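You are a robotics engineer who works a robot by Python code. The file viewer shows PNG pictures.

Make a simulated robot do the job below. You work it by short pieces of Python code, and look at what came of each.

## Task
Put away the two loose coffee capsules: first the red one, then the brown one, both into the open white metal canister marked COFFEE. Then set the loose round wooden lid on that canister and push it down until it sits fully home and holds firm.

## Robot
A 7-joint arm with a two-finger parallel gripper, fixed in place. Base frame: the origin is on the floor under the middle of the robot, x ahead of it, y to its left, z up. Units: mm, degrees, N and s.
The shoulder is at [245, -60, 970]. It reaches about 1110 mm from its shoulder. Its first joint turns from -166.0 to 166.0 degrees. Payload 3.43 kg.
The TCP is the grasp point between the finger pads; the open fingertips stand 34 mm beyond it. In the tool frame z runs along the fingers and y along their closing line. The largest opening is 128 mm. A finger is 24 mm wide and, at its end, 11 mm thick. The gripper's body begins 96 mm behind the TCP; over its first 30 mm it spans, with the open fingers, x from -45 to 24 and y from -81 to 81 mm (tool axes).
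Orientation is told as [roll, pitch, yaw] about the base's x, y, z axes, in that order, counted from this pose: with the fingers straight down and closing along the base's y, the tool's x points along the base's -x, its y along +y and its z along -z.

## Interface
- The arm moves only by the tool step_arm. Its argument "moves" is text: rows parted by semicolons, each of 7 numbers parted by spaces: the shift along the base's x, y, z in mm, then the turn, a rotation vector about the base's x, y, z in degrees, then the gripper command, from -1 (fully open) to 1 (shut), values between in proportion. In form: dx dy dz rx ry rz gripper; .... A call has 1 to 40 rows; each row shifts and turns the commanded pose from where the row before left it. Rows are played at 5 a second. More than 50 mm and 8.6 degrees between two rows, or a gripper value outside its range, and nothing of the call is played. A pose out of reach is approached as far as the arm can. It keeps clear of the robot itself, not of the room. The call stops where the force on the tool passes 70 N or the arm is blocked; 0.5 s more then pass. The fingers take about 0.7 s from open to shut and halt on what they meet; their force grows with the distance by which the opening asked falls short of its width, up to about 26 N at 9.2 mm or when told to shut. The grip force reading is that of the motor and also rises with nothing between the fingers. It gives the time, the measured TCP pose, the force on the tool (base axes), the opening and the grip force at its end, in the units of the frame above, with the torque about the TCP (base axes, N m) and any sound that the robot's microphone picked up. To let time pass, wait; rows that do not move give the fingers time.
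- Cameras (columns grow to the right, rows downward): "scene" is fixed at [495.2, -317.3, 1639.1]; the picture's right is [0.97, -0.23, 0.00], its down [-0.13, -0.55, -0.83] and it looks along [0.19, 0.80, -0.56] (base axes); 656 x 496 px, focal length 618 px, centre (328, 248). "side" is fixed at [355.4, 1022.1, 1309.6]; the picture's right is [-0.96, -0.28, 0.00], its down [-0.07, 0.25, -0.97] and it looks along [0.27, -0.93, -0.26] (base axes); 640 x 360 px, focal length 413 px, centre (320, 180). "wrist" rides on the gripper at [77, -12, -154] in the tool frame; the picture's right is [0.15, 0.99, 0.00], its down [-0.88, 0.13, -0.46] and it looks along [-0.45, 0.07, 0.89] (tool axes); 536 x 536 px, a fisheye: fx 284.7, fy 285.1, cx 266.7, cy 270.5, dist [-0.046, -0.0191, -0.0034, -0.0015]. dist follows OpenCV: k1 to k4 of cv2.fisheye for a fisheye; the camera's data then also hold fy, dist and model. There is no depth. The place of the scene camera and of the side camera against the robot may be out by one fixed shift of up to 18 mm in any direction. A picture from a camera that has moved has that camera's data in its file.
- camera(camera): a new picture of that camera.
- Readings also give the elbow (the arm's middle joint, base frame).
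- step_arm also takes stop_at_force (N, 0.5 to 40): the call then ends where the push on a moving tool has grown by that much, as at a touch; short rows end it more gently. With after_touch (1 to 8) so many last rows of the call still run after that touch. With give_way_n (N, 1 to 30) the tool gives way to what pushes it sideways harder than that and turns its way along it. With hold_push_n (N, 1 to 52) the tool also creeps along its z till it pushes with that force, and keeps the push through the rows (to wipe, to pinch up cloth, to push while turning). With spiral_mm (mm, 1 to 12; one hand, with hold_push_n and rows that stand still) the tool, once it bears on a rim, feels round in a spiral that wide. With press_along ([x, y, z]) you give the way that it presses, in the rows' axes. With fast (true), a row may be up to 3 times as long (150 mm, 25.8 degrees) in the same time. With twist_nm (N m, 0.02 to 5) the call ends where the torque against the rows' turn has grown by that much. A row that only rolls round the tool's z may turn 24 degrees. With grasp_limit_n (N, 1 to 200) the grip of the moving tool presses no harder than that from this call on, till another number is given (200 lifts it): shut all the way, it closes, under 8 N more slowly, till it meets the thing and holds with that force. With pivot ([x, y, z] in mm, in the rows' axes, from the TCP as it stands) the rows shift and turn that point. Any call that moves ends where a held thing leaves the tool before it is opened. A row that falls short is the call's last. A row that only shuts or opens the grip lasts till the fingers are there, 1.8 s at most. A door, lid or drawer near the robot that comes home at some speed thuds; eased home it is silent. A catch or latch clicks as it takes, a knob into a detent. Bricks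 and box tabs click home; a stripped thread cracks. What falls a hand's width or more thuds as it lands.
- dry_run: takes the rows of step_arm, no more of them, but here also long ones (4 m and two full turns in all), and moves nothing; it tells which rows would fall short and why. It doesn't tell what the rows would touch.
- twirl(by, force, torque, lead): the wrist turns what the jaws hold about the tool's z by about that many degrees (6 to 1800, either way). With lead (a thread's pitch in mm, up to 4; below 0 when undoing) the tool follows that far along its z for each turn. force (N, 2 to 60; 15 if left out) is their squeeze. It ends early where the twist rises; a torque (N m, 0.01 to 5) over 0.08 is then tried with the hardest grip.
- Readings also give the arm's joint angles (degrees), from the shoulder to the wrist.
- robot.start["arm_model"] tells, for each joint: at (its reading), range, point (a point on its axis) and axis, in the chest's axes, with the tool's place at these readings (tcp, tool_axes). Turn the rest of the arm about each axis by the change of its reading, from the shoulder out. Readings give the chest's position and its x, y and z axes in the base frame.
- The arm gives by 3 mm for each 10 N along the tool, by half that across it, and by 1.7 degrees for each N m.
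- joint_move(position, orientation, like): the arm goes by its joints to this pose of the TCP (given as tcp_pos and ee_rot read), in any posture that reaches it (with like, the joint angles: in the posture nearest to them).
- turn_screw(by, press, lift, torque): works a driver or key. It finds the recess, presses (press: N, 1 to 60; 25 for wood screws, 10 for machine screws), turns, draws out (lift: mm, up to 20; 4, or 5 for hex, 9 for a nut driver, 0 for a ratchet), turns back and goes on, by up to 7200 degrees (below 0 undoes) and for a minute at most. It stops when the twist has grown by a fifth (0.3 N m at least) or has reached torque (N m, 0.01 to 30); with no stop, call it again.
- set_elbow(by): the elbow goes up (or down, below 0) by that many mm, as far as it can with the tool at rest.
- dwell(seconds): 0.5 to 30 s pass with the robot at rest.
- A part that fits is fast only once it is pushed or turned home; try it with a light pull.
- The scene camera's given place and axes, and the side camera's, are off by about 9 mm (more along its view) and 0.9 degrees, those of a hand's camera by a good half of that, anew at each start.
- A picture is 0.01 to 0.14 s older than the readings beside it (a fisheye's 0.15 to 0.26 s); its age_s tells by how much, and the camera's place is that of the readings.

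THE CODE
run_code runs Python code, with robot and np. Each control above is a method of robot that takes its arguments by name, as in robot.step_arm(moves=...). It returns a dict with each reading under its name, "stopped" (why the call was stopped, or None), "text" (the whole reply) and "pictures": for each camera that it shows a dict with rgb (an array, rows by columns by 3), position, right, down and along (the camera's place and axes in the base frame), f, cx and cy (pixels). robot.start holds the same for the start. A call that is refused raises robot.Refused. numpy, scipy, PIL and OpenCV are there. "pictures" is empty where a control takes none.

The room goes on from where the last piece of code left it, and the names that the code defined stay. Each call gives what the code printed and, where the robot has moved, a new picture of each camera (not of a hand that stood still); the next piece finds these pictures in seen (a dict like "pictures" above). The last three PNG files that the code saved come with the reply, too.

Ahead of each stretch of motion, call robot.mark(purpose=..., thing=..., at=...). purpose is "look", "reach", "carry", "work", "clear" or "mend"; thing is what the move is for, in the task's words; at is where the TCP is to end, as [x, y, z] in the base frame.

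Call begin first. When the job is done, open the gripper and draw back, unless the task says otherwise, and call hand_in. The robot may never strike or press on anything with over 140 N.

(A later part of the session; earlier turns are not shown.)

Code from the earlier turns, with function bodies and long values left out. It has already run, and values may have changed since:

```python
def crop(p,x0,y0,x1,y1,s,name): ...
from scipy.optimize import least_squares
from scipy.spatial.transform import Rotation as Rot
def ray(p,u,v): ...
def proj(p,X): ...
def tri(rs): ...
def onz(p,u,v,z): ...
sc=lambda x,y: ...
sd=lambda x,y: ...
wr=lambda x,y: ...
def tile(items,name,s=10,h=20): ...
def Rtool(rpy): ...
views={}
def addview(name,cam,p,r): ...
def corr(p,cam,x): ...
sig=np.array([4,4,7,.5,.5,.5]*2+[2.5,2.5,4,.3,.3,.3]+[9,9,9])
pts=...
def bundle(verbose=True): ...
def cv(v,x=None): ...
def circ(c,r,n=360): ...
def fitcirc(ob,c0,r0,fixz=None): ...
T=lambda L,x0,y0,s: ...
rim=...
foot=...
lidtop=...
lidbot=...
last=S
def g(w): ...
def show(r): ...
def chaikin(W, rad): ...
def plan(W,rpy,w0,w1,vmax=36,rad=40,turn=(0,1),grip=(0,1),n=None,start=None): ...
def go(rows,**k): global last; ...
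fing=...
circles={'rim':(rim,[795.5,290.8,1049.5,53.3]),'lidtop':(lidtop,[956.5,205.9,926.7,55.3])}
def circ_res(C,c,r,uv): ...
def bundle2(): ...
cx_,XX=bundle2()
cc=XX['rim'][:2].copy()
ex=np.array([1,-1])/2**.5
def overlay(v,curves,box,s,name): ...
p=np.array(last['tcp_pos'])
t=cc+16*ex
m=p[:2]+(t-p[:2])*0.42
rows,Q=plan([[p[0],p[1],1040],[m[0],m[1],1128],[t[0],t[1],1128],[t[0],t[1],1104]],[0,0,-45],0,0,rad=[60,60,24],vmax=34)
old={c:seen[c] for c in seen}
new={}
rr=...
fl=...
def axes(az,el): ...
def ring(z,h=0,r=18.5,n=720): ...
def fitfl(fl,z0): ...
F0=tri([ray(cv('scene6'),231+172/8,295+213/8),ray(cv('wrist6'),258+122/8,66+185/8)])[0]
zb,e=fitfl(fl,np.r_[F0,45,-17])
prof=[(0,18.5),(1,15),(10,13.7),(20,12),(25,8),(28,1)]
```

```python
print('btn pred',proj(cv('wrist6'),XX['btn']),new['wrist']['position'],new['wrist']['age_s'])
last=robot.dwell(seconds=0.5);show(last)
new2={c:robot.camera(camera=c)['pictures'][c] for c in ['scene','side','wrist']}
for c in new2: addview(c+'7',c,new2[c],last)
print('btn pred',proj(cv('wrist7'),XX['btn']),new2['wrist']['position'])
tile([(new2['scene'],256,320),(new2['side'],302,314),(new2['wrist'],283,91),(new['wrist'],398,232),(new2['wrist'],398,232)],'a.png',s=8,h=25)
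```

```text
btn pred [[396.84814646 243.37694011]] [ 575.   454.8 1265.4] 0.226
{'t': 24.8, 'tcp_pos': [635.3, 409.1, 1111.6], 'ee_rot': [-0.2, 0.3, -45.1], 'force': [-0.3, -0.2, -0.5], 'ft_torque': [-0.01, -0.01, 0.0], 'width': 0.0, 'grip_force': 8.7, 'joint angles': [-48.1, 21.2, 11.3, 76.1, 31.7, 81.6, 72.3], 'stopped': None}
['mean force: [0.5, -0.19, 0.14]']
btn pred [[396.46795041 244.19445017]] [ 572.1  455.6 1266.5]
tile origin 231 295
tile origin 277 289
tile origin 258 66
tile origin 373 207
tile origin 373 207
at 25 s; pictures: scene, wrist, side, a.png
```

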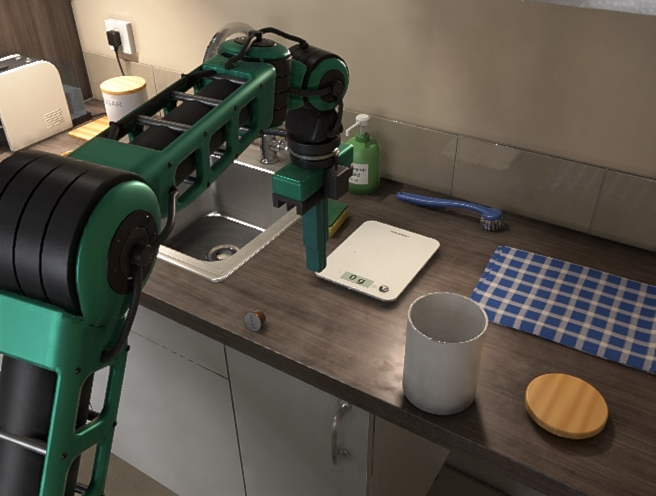

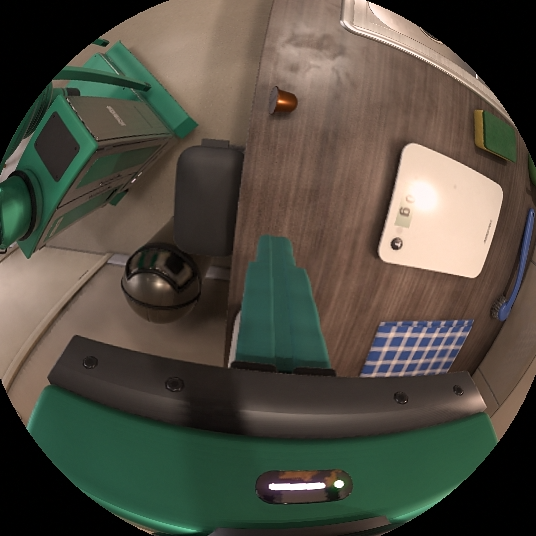

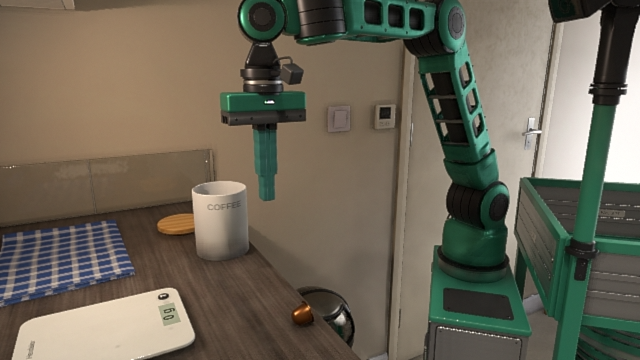

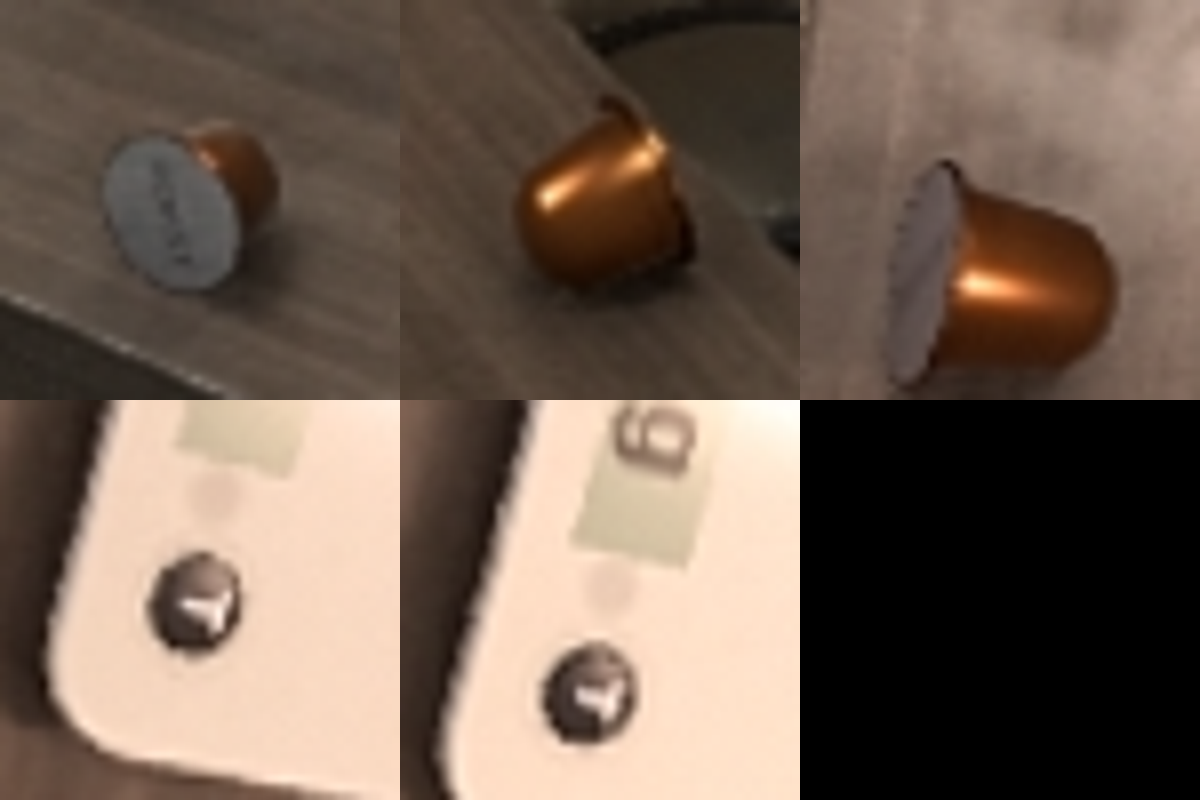

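```python
del fl['wrist6']
fl['wrist7']=T([(145,158),(118,190),(96,255),(87,325),(94,372),(110,388),(135,345),(155,260),(165,185)],258,66,8)
zb,e=fitfl(fl,np.r_[F0,45,-17]);print(np.round(zb,1),e)
overlay('wrist7',[ring(zb,h,r,24) for h,r in prof],(258,76,308,126),12,'a.png')
overlay('side7',[ring(zb,h,r,24) for h,r in prof],(277,289,327,339),12,'b.png')
a,u,v=axes(zb[3],zb[4]);G=zb[:3]+a*5
for yaw in (zb[3],zb[3]-180):
    rows,Q=plan([[G[0],G[1],1060],[G[0],G[1],990]],[0,0,yaw],0,58,rad=60,turn=(0,.9),grip=(0,.5))
    print(yaw,len(rows),robot.dry_run(moves='; '.join(rows))['text'])
```

```text
[537.1 485.5 925.5  45.6 -13.5] 0.2992607313295294
45.62360491797587 20 every row is in reach
-134.37639508202415 20 every row is in reach
at 25 s; pictures: scene, wrist, side, a.png, b.png
```

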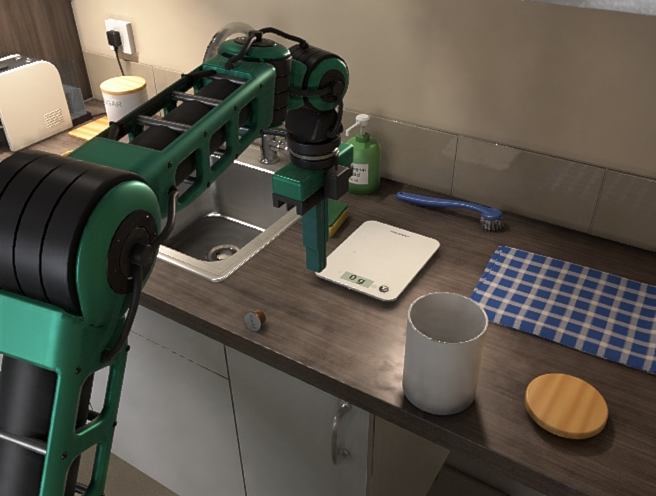

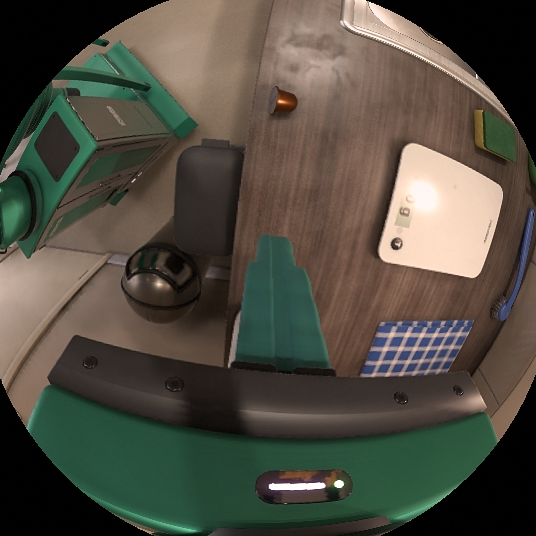

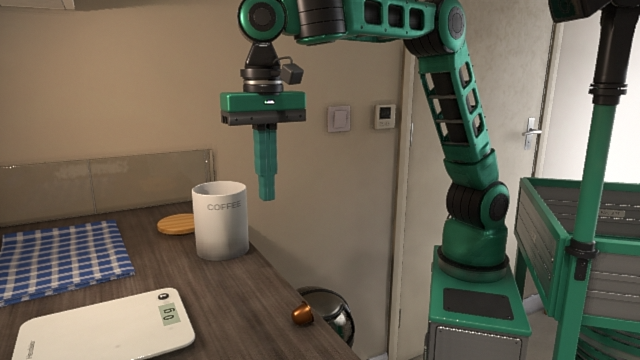

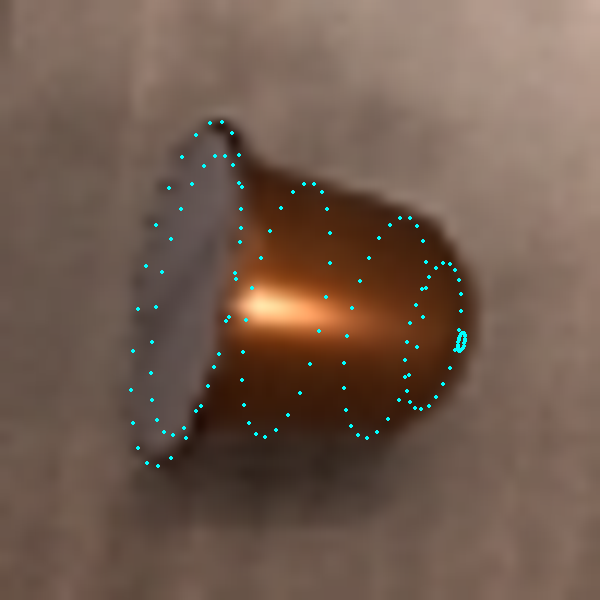

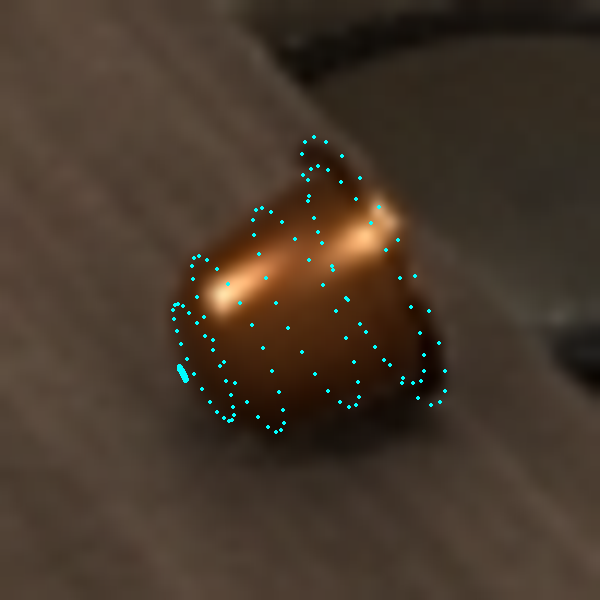

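```python
G=zb[:3]+a*3.5
robot.mark(purpose='mend',thing='brown coffee capsule',at=[G[0],G[1],947])
rows,Q=plan([[G[0],G[1],1035],[G[0],G[1],947]],[0,0,zb[3]],0,58,rad=55,turn=(0,.78),grip=(0,.4),n=19)
print(np.round(Q).tolist());print(robot.dry_run(moves='; '.join(rows))['text'])
r=go(rows)
for c in r['pictures']: addview(c+'8',c,r['pictures'][c],last)
```

```text
[[635.0, 409.0, 1112.0], [634.0, 410.0, 1111.0], [631.0, 413.0, 1108.0], [625.0, 417.0, 1104.0], [618.0, 423.0, 1098.0], [608.0, 432.0, 1090.0], [598.0, 440.0, 1082.0], [587.0, 449.0, 1073.0], [577.0, 457.0, 1065.0], [567.0, 465.0, 1056.0], [558.0, 473.0, 1045.0], [551.0, 479.0, 1033.0], [545.0, 483.0, 1019.0], [541.0, 486.0, 1004.0], [540.0, 488.0, 988.0], [539.0, 488.0, 974.0], [539.0, 488.0, 962.0], [539.0, 488.0, 954.0], [539.0, 488.0, 949.0], [539.0, 488.0, 947.0]]
every row is in reach
{'t': 28.9, 'tcp_pos': [538.2, 489.2, 948.5], 'ee_rot': [-0.1, -0.3, 45.6], 'force': [1.2, 0.0, -1.3], 'ft_torque': [0.0, 0.0, 0.01], 'width': 58.1, 'grip_force': 0.0, 'joint angles': [-61.5, 26.2, 3.3, 92.0, 4.8, 61.1, 14.6], 'stopped': None}
["joints allow a turn about the tool's z of: [200.0, -230.0]"]
at 29 s; pictures: scene, wrist, side
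```

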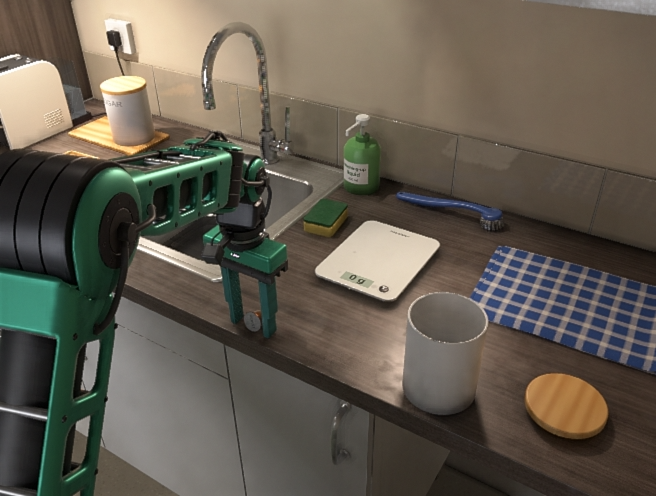

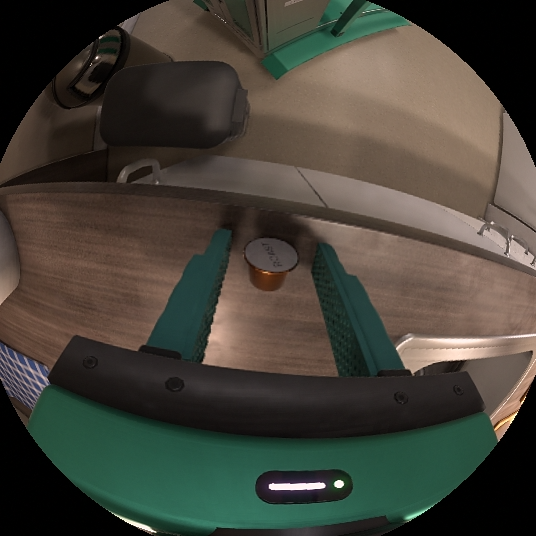

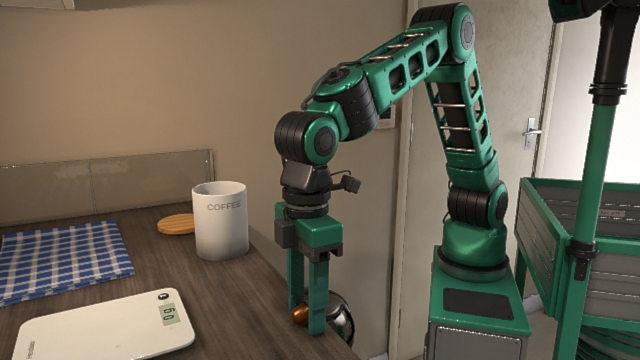

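```python
for c in seen: addview(c+'8',c,seen[c],last)
V=views['wrist8'];print('flange in tool',V['R'].T@(zb[:3]-V['tcp']))
overlay('wrist8',[ring(zb,h,r,24) for h,r in prof],(215,215,335,305),8,'a.png')
crop(seen['side'],275,285,345,345,10,'b.png')
```

```text
flange in tool [ 3.54778443 -1.71496807 22.97827785]
at 29 s; pictures: a.png, b.png
```

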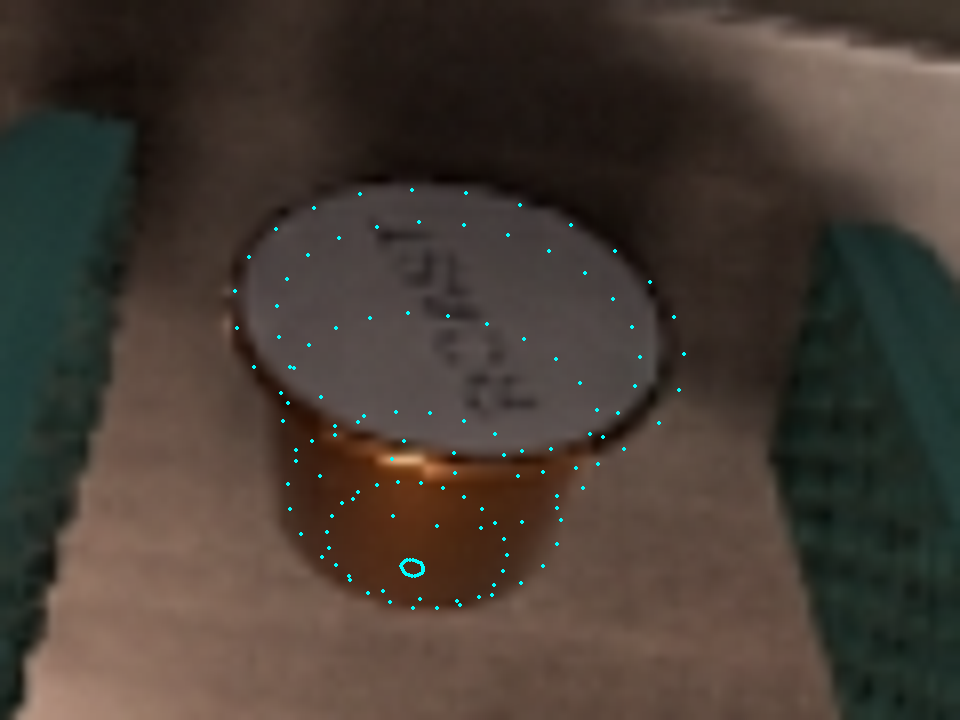

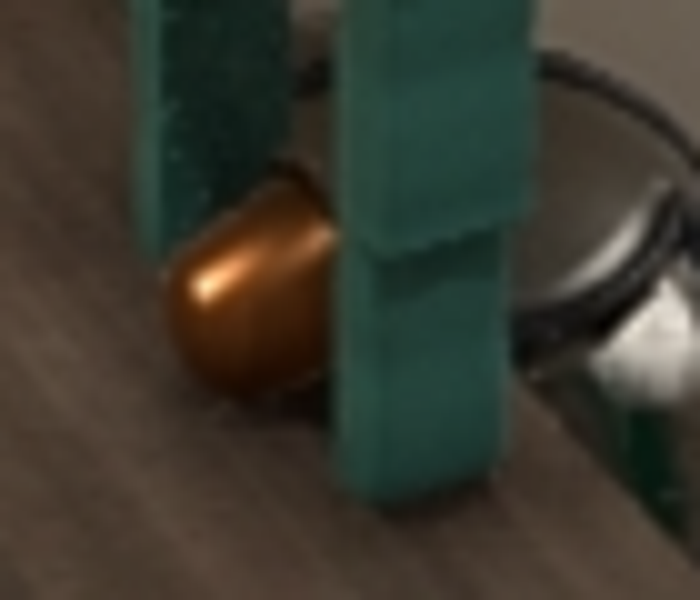

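```python
robot.mark(purpose='mend',thing='brown coffee capsule',at=[539.3,487.4,947])
r=go(['1.0 -1.9 -1.5 0 0 0 %.3f'%g(48),'0 0 0 0 0 0 1'],grasp_limit_n=7.5)
```

```text
{'t': 31.2, 'tcp_pos': [539.3, 486.9, 945.2], 'ee_rot': [0.1, -0.1, 45.5], 'force': [-1.2, 0.4, -0.4], 'ft_torque': [0.0, 0.01, 0.0], 'width': 35.1, 'grip_force': 6.9, 'joint angles': [-61.0, 26.2, 3.6, 92.2, 4.3, 61.1, 14.8], 'stopped': None}
["joints allow a turn about the tool's z of: [200.0, -230.0]"]
at 31 s; pictures: scene, wrist, side
```

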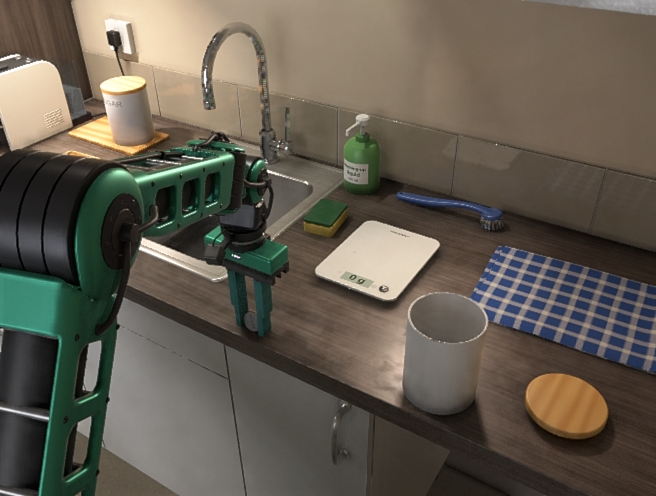

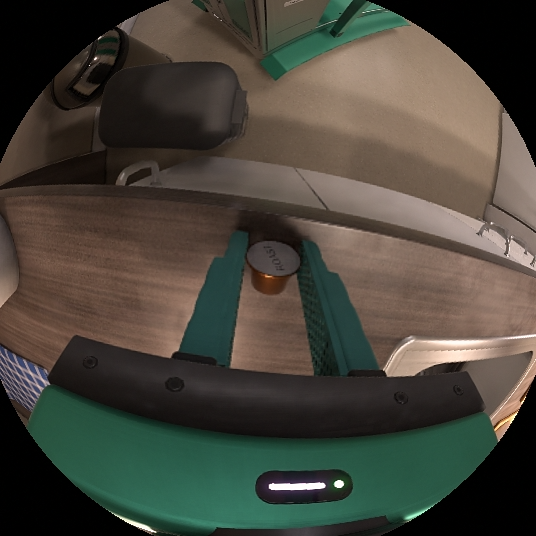

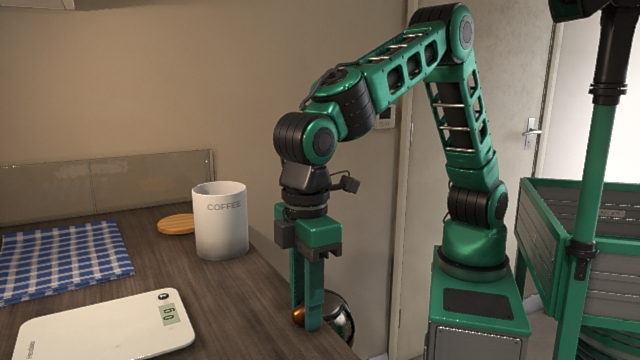

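```python
p=np.array(last['tcp_pos']);t=cc+11*ex
robot.mark(purpose='carry',thing='brown coffee capsule into the canister',at=[t[0],t[1],959])
rows,Q=plan([[p[0]+2,p[1]+2,990],[650,445,1035],[730,372,1124],[t[0],t[1],1124],[t[0],t[1],1100]],[0,0,-45],0,0,rad=[35,60,45,24],vmax=28,turn=(.08,.9))
print(len(rows),np.round(Q).tolist());print(robot.dry_run(moves='; '.join(rows))['text'])
r=go(rows)
```

```text
22 [[539.0, 487.0, 945.0], [539.0, 487.0, 948.0], [540.0, 487.0, 955.0], [541.0, 487.0, 966.0], [547.0, 486.0, 982.0], [561.0, 481.0, 997.0], [583.0, 472.0, 1007.0], [605.0, 463.0, 1016.0], [626.0, 453.0, 1027.0], [646.0, 442.0, 1040.0], [664.0, 430.0, 1054.0], [680.0, 417.0, 1069.0], [695.0, 404.0, 1085.0], [710.0, 390.0, 1102.0], [726.0, 374.0, 1114.0], [743.0, 356.0, 1122.0], [760.0, 336.0, 1124.0], [776.0, 316.0, 1124.0], [790.0, 300.0, 1124.0], [800.0, 288.0, 1119.0], [804.0, 284.0, 1109.0], [805.0, 283.0, 1102.0], [805.0, 283.0, 1100.0]]
every row is in reach
{'t': 36.2, 'tcp_pos': [805.2, 282.4, 1100.6], 'ee_rot': [0.0, -0.2, -44.7], 'force': [0.3, -0.5, 0.1], 'ft_torque': [0.02, -0.02, -0.05], 'width': 35.1, 'grip_force': 7.4, 'joint angles': [-32.5, 26.7, 5.6, 68.5, 28.1, 83.5, 54.2], 'stopped': None}
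["joints allow a turn about the tool's z of: [180.0, -330.0]"]
at 36 s; pictures: scene, wrist, side
```

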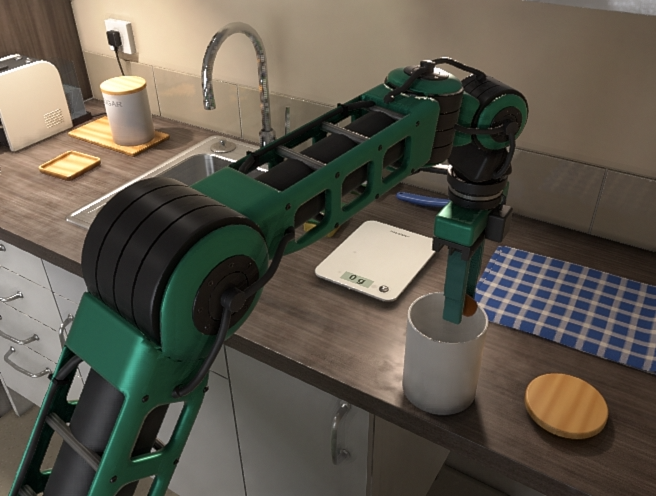

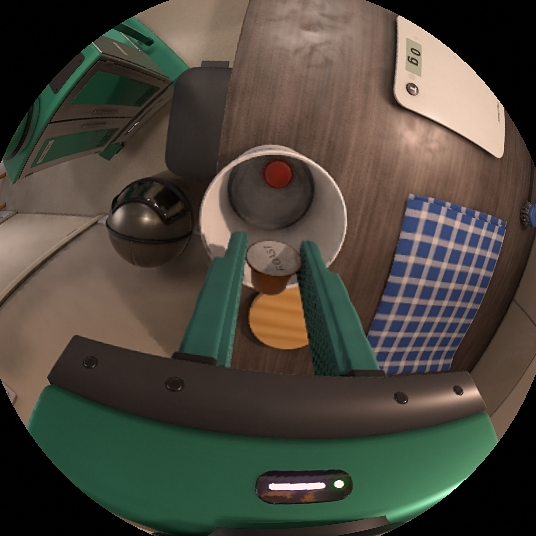

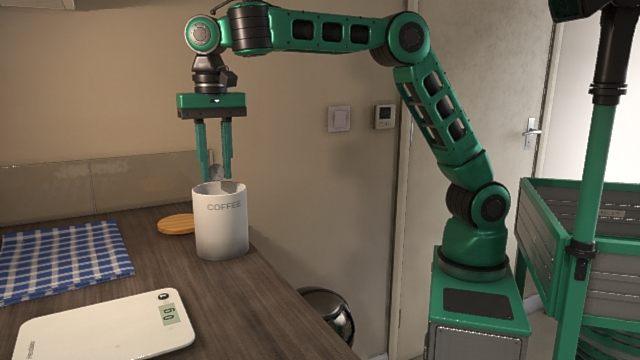

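```python
for c in seen: addview(c+'9',c,seen[c],last)
rp=onz(cv('wrist9'),278.3,173.5,913);print(rp,(rp[:2]-cc)@ex,(rp[:2]-cc)@np.array([.707,.707]))
overlay('wrist9',[circ(XX['rim'][:3],XX['rim'][3],60),circ(XX['lidtop'][:3],XX['lidtop'][3],60)],(190,135,360,360),6,'a.png')
```

```text
[782.84338641 308.31870837 913.        ] -22.472357093929002 2.6786518132559207
at 36 s; pictures: a.png
```

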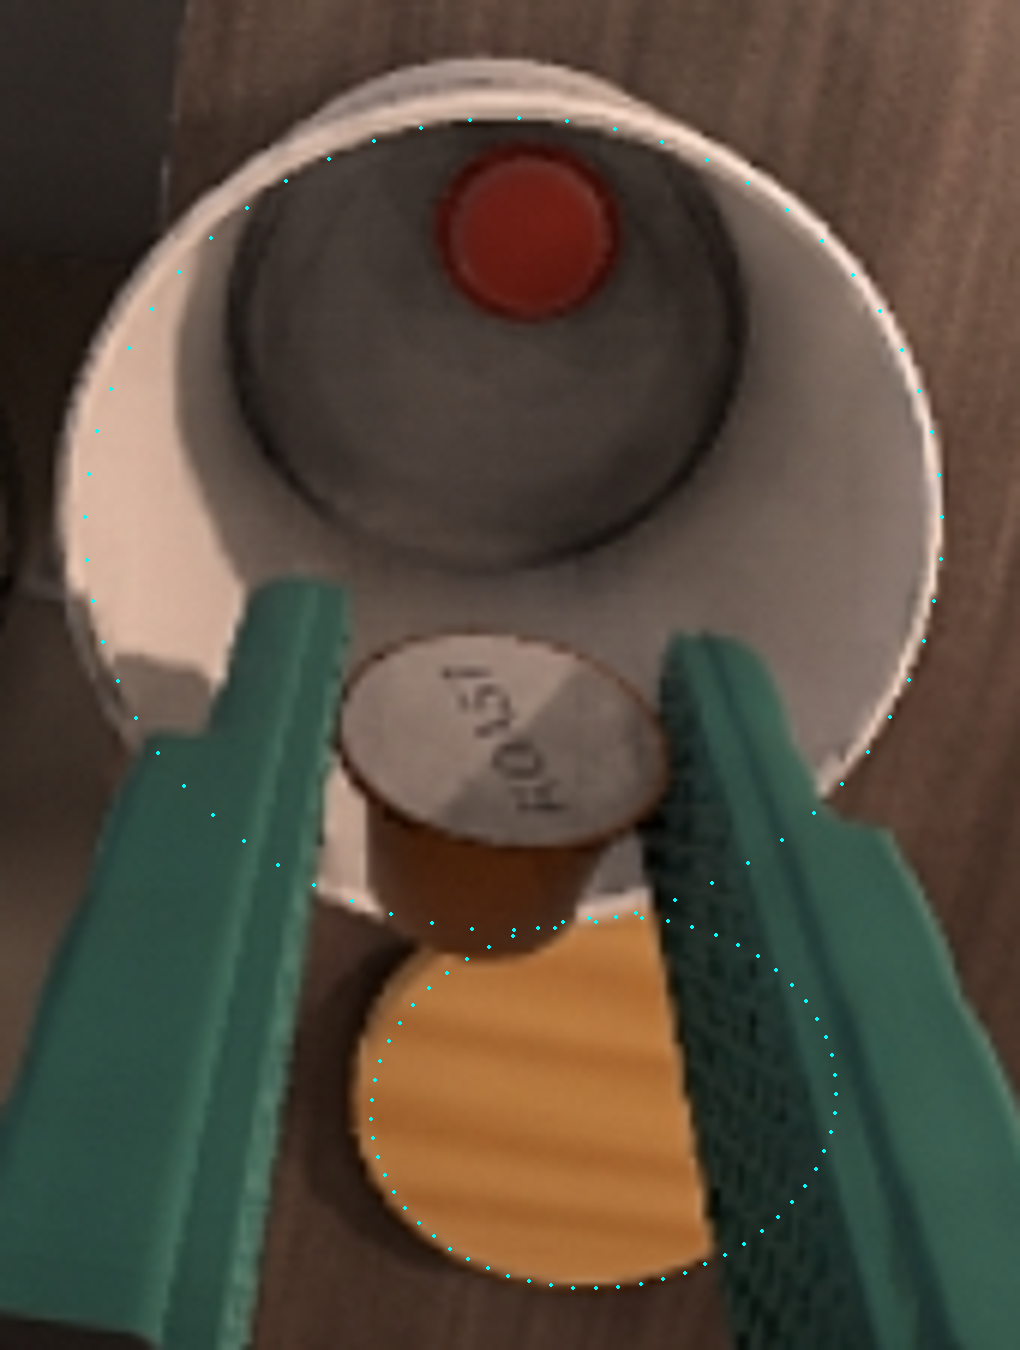

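```python
last=robot.dwell(seconds=0.5);show(last)
new3={c:robot.camera(camera=c)['pictures'][c] for c in ['scene','side','wrist']}
for c in new3: addview(c+'10',c,new3[c],last)
print(views['wrist9']['p']['position'],new3['wrist']['position'],views['wrist3']['p']['position'])
overlay('wrist10',[circ(XX['rim'][:3],XX['rim'][3],60),circ(XX['lidtop'][:3],XX['lidtop'][3],60)],(190,135,360,360),6,'a.png')
print(proj(cv('wrist10'),XX['btn']))
tile([(new3['wrist'],412,89),(views['wrist9']['p'],412,89)],'b.png',s=8,h=25)
```

```text
{'t': 36.7, 'tcp_pos': [805.2, 282.5, 1100.7], 'ee_rot': [0.0, -0.2, -44.7], 'force': [-0.2, 0.0, -0.2], 'ft_torque': [0.01, -0.03, 0.0], 'width': 35.1, 'grip_force': 7.5, 'joint angles': [-32.5, 26.7, 5.6, 68.5, 28.1, 83.5, 54.2], 'stopped': None}
['mean force: [-0.15, 0.13, -0.31]']
[ 740.9  327.5 1254.7] [ 740.8  327.6 1254.7] [ 731.3  338.  1252.8]
[[412.861152    90.56969929]]
tile origin 387 64
tile origin 387 64
at 37 s; pictures: scene, wrist, side, a.png, b.png
```

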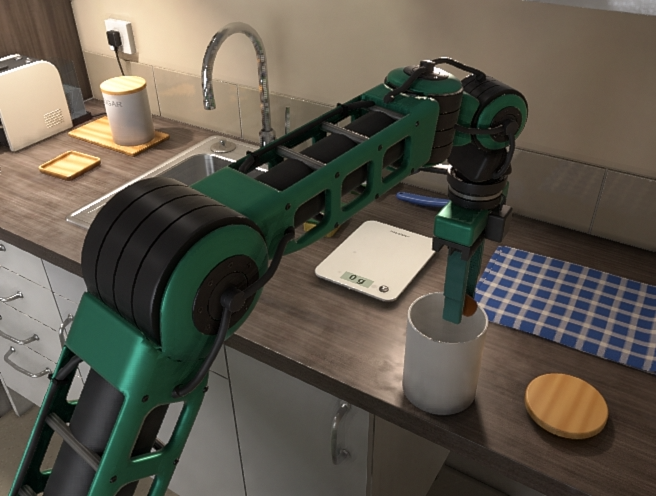

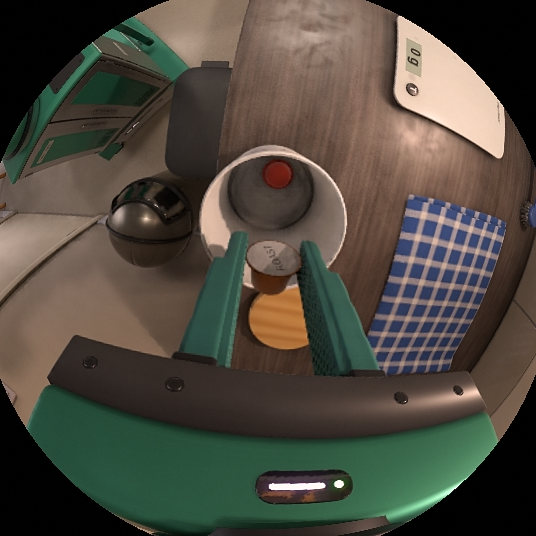

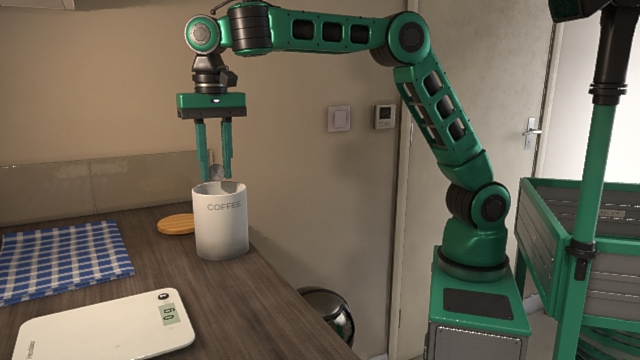

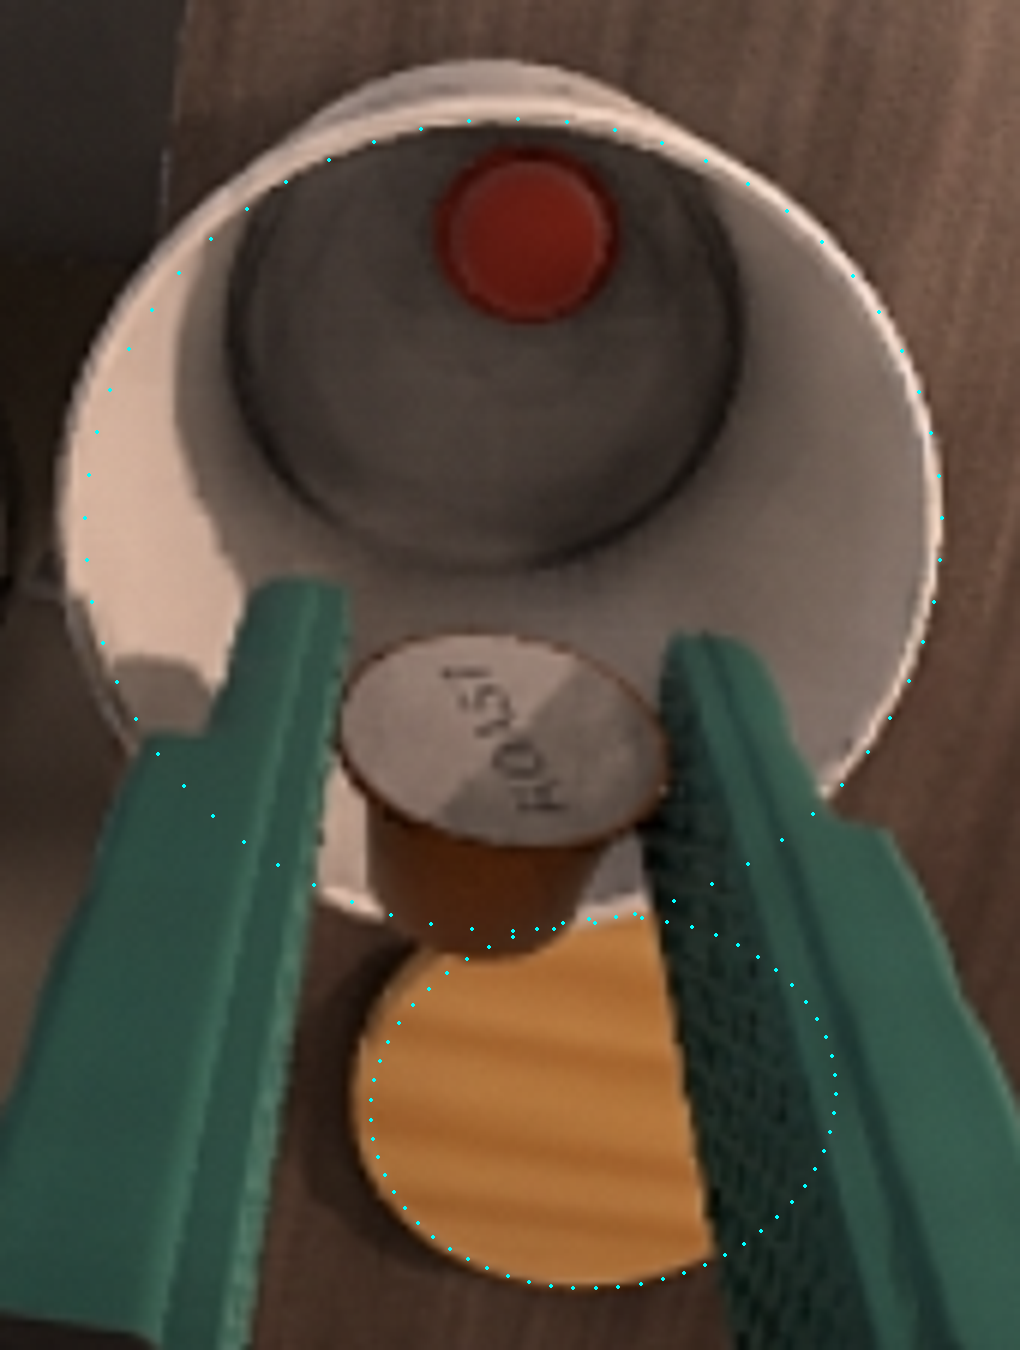

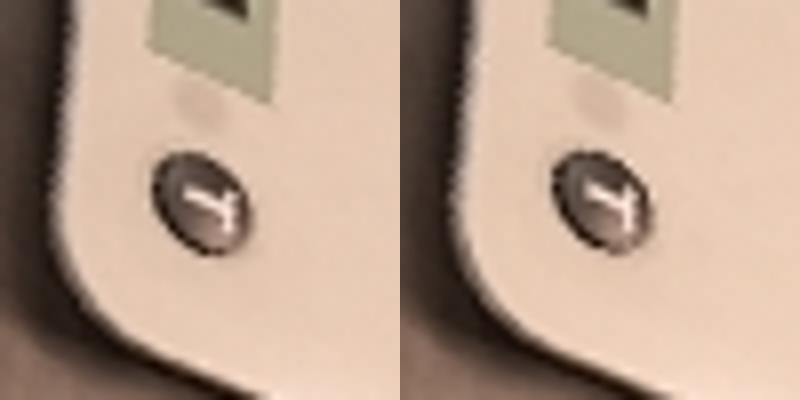

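```python
rim['wrist10']=T([(62,500),(80,400),(130,295),(210,205),(330,137),(480,108),(620,122),(750,178),(850,268),(915,390),(936,510),(920,640),(885,720),(835,785),(620,912),(370,910),(330,893),(105,705),(75,620)],190,135,6)
lidtop['wrist10']=T([(352,1100),(366,1165),(420,1228),(500,1271),(590,1286),(690,1265)],190,135,6)
pts['btn']+=[('wrist10',387+203/8,64+203/8),('wrist7',373+190/8,207+294/8)]
pts['lA'].append(('wrist10',387+272/8,64+105/8));pts['lB'].append(('wrist10',387+146/8,64+47/8))
pts['lA'].append(('wrist7',373+288/8,207+169/8));pts['lB'].append(('wrist7',373+170/8,207+146/8))
vsig={'wrist0':.7,'wrist1':1.5,'wrist2':1.,'wrist3':2.5,'wrist5':1.2,'wrist7':.7,'wrist10':.7}
voff={}
def shift(C,d):
    q=dict(C);q['position']=C['position']+d[:3];Rm=Rot.from_rotvec(np.radians(d[3:])).as_matrix()
    for k in('right','down','along'): q[k]=Rm@C[k]
    return q
def bundle3():
    names=list(pts);cn=list(circles);vn=list(vsig)
    X0=[XX[n] if n in XX else tri([ray(views[v]['p'],a,b) for v,a,b in pts[n]])[0] for n in names];k=21+3*len(names);k2=k+4*len(cn)
    used=set(v for n in pts for v,_,_ in pts[n])|set(f[0] for f in fing)|set(v for n in cn for v in circles[n][0])
    def res(z):
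        x=z[:21];X=z[21:k].reshape(-1,3);Cc=z[k:k2].reshape(-1,4);D=z[k2:].reshape(-1,6)
        C0={kk:corr(views[kk]['p'],views[kk]['cam'],x) for kk in used};C=dict(C0)
        r=[x/sig]
        for v,d in zip(vn,D):
            C[v]=shift(C0[v],d);r.append(d/np.array([vsig[v]]*3+[.12]*3))
        for n,Xi in zip(names,X):
            for v,a,b in pts[n]: r.append((proj(C[v],Xi)[0]-[a,b])/0.4)
        for v,tx,s,o,a,b in fing:
            V=views[v];Xi=V['tcp']+V['R']@[tx,s*(V['w']/2+o),34]
            r.append((proj(C0[v],Xi)[0]-[a,b])/1.2)
        r.append([(X[0,2]-X[1,2])/0.3])
        for n,c in zip(cn,Cc):
            for v,uv in circles[n][0].items(): r.append(circ_res(C[v],c[:3],c[3],uv)/0.6)
        return np.concatenate(r)
    o=least_squares(res,np.r_[cx_,np.ravel(X0),np.ravel([XX.get(n,circles[n][1]) for n in cn]),np.zeros(6*len(vn))])
    sd_=np.sqrt(np.diag(np.linalg.inv(o.jac.T@o.jac)))
    print('cost',round(o.cost,1),'n',len(o.fun),'max',np.abs(o.fun).max().round(1));print(np.round(o.x[:21],2).tolist())
    out={}
    for i,n in enumerate(names): out[n]=o.x[21+3*i:24+3*i];print(n,np.round(out[n],1),np.round(sd_[21+3*i:24+3*i],1))
    for i,n in enumerate(cn): out[n]=o.x[k+4*i:k+4*i+4];print(n,np.round(out[n],1),np.round(sd_[k+4*i:k+4*i+4],1))
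    for i,v in enumerate(vn): voff[v]=o.x[k2+6*i:k2+6*i+6];print(v,np.round(voff[v],2))
    return o.x[:21],out
cx_,XX=bundle3()
print('lidbot',fitcirc(lidbot,[965,195,918],55));print('foot',fitcirc(foot,[805,285,905],55))
```

```text
cost 57.3 n 277 max 2.4
[-2.84, 0.47, 3.79, -0.39, -0.58, 0.33, -2.32, 1.73, 5.19, -0.07, -0.25, -0.2, -2.95, -3.24, 8.05, -0.21, -0.1, -0.03, -0.19, 4.55, -16.18]
red [699.4 388.4 909.1] [0.6 0.6 0.9]
brown [531.5 487.  909.1] [0.6 0.7 0.9]
btn [777.8 515.2 928.3] [0.8 0.7 1. ]
lA [768.3 541.3 927.7] [0.8 0.8 1. ]
lB [751.4 524.4 927.8] [0.8 0.8 1. ]
drain [511.2 942.3 760.3] [1.9 5.7 5.2]
rim [ 795.6  290.4 1050.1   53.7] [0.6 0.6 0.7 0.2]
lidtop [956.4 205.2 927.   55.5] [1.1 0.9 1.1 0.3]
wrist0 [-0.01 -0.24 -0.09 -0.    0.01 -0.1 ]
wrist1 [ 0.44  0.13  1.05  0.02  0.02 -0.03]
wrist2 [ 0.43 -0.06  0.45 -0.02 -0.03  0.04]
wrist3 [-2.05  0.39  2.91 -0.02  0.05  0.03]
wrist5 [ 0.95  0.09  0.25  0.   -0.04  0.01]
wrist7 [-0.04 -0.25 -0.06 -0.05  0.01 -0.03]
wrist10 [ 0.21  0.42 -0.28  0.03 -0.11  0.1 ]
lidbot (array([956.9, 204. , 915.3,  55.7]), np.float64(0.14))
foot (array([796. , 289.6, 911.4,  55.6]), np.float64(0.14))
at 37 s; pictures: none, as the robot has not moved
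```

```python
cc=XX['rim'][:2].copy();t=cc+9.5*ex
robot.mark(purpose='carry',thing='brown coffee capsule into the canister',at=[t[0],t[1],960])
rows,Q=plan([[t[0],t[1],1050],[t[0],t[1],961]],[0,0,-45],0,0,rad=25,vmax=22)
r=go(rows)
```

```text
{'t': 38.9, 'tcp_pos': [803.2, 284.0, 959.6], 'ee_rot': [-0.1, -0.1, -45.1], 'force': [0.3, -0.1, 0.3], 'ft_torque': [-0.03, 0.03, 0.01], 'width': 35.1, 'grip_force': 7.0, 'joint angles': [-21.9, 30.5, 20.9, 84.0, 26.1, 64.3, 61.2], 'stopped': None}
["joints allow a turn about the tool's z of: [140.0, -300.0]"]
at 39 s; pictures: scene, wrist, side
```

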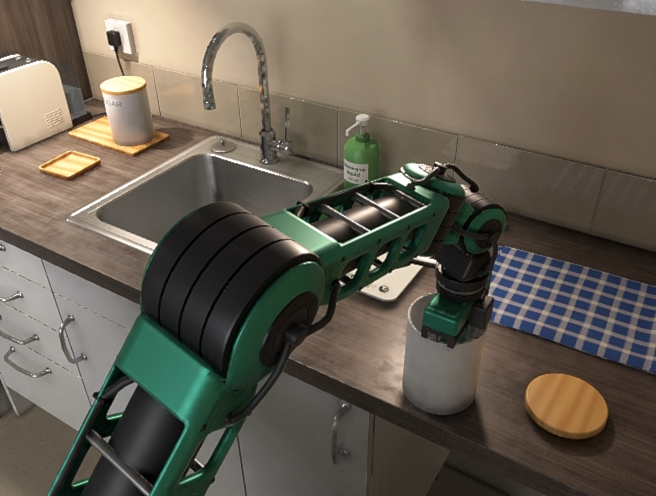

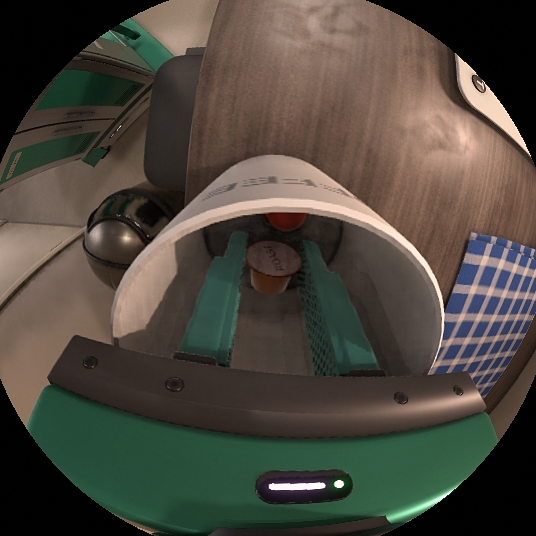

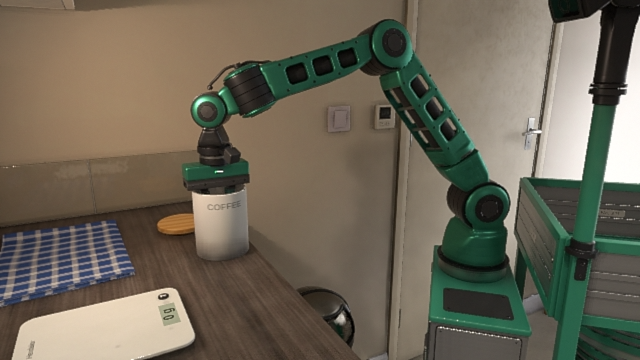

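```python
for c in seen: addview(c+'11',c,seen[c],last)
p=np.array(last['tcp_pos'])
robot.mark(purpose='clear',thing='brown coffee capsule',at=[p[0],p[1],1112])
r=go(['0 0 0 0 0 0 %.3f'%g(43)])
if abs(last['width']-43)<2 and np.linalg.norm(last['force'])<4:
    rows,Q=plan([[p[0],p[1],1112]],[0,0,-45],43,43,vmax=30)
    r=go(rows)
```

```text
{'t': 39.5, 'tcp_pos': [803.0, 283.4, 959.6], 'ee_rot': [-0.2, -0.1, -45.1], 'force': [-0.5, 0.8, 0.1], 'ft_torque': [0.05, -0.01, -0.01], 'width': 43.4, 'grip_force': 0.1, 'joint angles': [-21.9, 30.5, 20.9, 84.1, 26.2, 64.3, 61.3], 'stopped': None}
['mean force: [0.01, 0.22, 0.17]', "joints allow a turn about the tool's z of: [140.0, -300.0]"]
{'t': 41.5, 'tcp_pos': [802.5, 283.7, 1113.8], 'ee_rot': [0.2, 0.2, -45.1], 'force': [0.0, 0.4, 0.0], 'ft_torque': [0.01, -0.01, -0.02], 'width': 43.4, 'grip_force': 0.0, 'joint angles': [-33.4, 26.6, 4.8, 66.8, 29.4, 85.2, 53.4], 'stopped': None}
["joints allow a turn about the tool's z of: [180.0, -330.0]"]
at 41 s; pictures: scene, wrist, side
```

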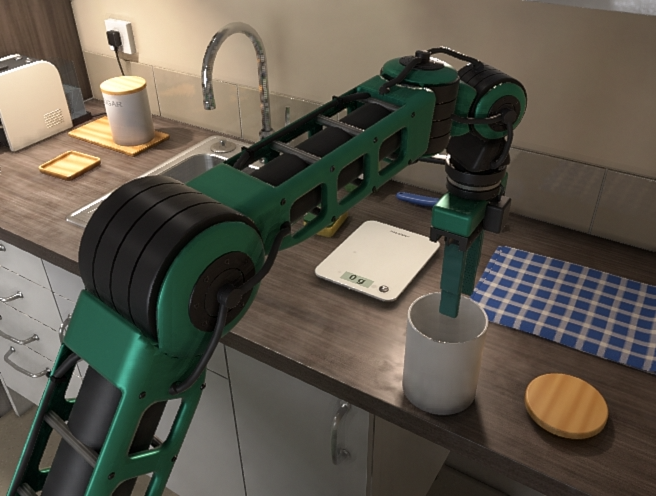

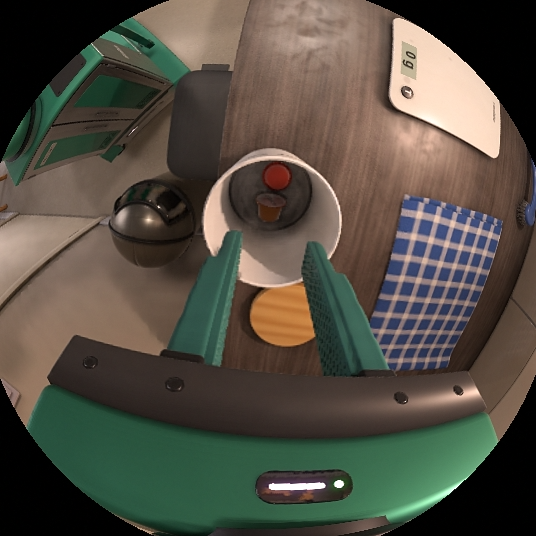

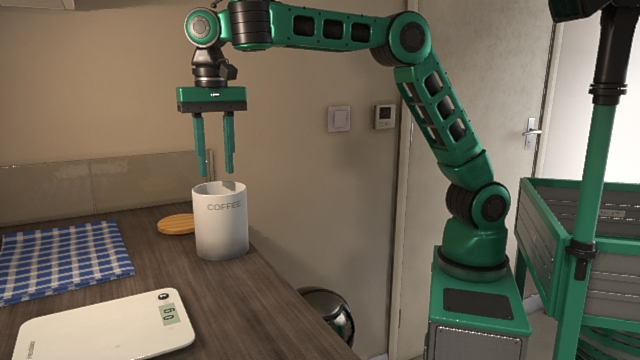

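```python
for c in seen: addview(c+'12',c,seen[c],last)
L=XX['lidtop']
print('towel edge',[np.round(onz(cv('scene0'),u,v,910)) for u,v in[(500,246),(474,300),(487,322),(656,372)]])
rows,Q=plan([[L[0],L[1],1112],[L[0],L[1],985]],[0,0,-38],43,128,rad=85,vmax=32,grip=(0,.55),turn=(0,.7))
print(np.round(Q).tolist());print(robot.dry_run(moves='; '.join(rows))['text'])
robot.mark(purpose='reach',thing='wooden lid',at=[L[0],L[1],951])
r=go(rows,grasp_limit_n=200)
```

```text
towel edge [array([1054.,  614.,  910.]), array([933., 469., 910.]), array([930., 408., 910.]), array([1134.,  239.,  910.])]
[[802.0, 284.0, 1114.0], [807.0, 281.0, 1114.0], [820.0, 275.0, 1114.0], [842.0, 263.0, 1113.0], [869.0, 250.0, 1113.0], [895.0, 236.0, 1112.0], [921.0, 223.0, 1104.0], [941.0, 213.0, 1086.0], [953.0, 207.0, 1059.0], [956.0, 205.0, 1030.0], [956.0, 205.0, 1005.0], [956.0, 205.0, 990.0], [956.0, 205.0, 985.0]]
every row is in reach
{'t': 44.3, 'tcp_pos': [957.0, 204.3, 984.6], 'ee_rot': [0.0, 0.0, -38.1], 'force': [0.5, 0.0, 0.5], 'ft_torque': [-0.04, 0.01, -0.04], 'width': 127.9, 'grip_force': 0.1, 'joint angles': [-21.0, 43.3, 4.4, 56.1, 19.1, 79.5, 43.4], 'stopped': None}
["joints allow a turn about the tool's z of: [190.0, -300.0]"]
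at 44 s; pictures: scene, wrist, side
```

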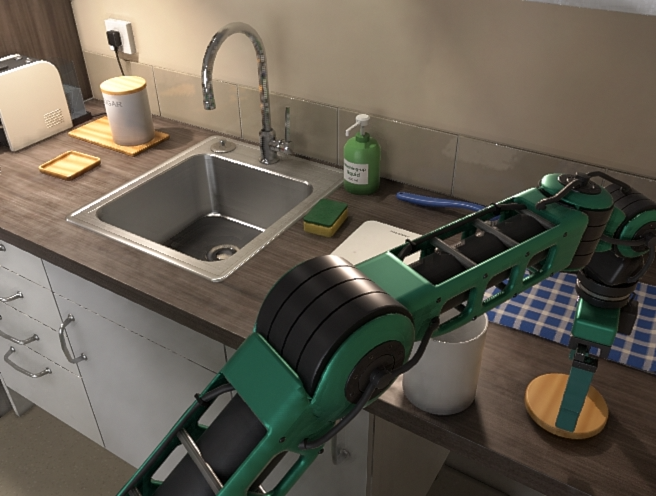

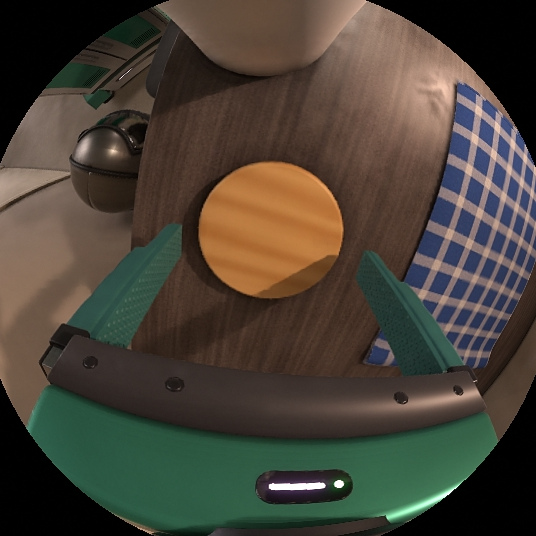

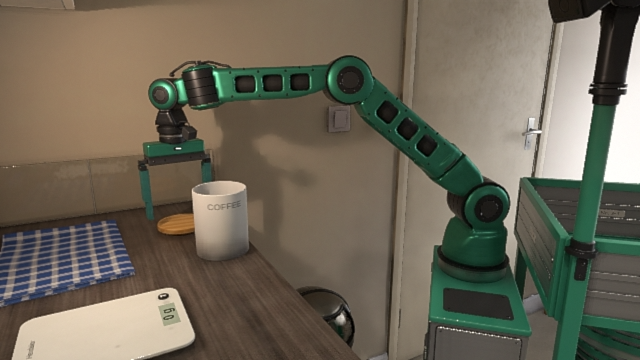

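```python
for c in seen: addview(c+'13',c,seen[c],last)
from scipy.ndimage import map_coordinates
def edgepts(v,c,r,angs,feat,span=4,sign=-1):
    C=cv(v);F=feat(C['rgb'].astype(float));out=[]
    for t in np.radians(angs):
        d=np.array([np.cos(t),np.sin(t),0]);s=np.linspace(-span,span,81)
        q=proj(C,np.array(c)+(r+s)[:,None]*d);val=map_coordinates(F,[q[:,1]-.5,q[:,0]-.5],order=3)
        gr=np.gradient(val)*sign;i=np.argmax(gr);out.append(tuple(q[i]))
    return out
woody=lambda I:I[...,0]-I[...,2]
angs=np.arange(-38-110,-38+111,10)
e13=edgepts('wrist13',L[:3],L[3],angs,woody)
print(fitcirc({'wrist13':e13},L[:3],55.5,fixz=927),fitcirc({'wrist13':e13},L[:3],55.5,fixz=926))
overlay('wrist13',[circ(L[:3],L[3],60),circ([L[0],L[1],915.3],L[3],60)],(185,150,360,310),6,'a.png')
crop(seen['side'],135,190,205,245,12,'b.png');crop(seen['scene'],515,360,620,450,9,'c.png')
```

```text
(array([954.8, 206. , 927. ,  56. ]), np.float64(0.2)) (array([955.1, 205.8, 927. ,  56.3]), np.float64(0.2))
at 44 s; pictures: a.png, b.png, c.png
```

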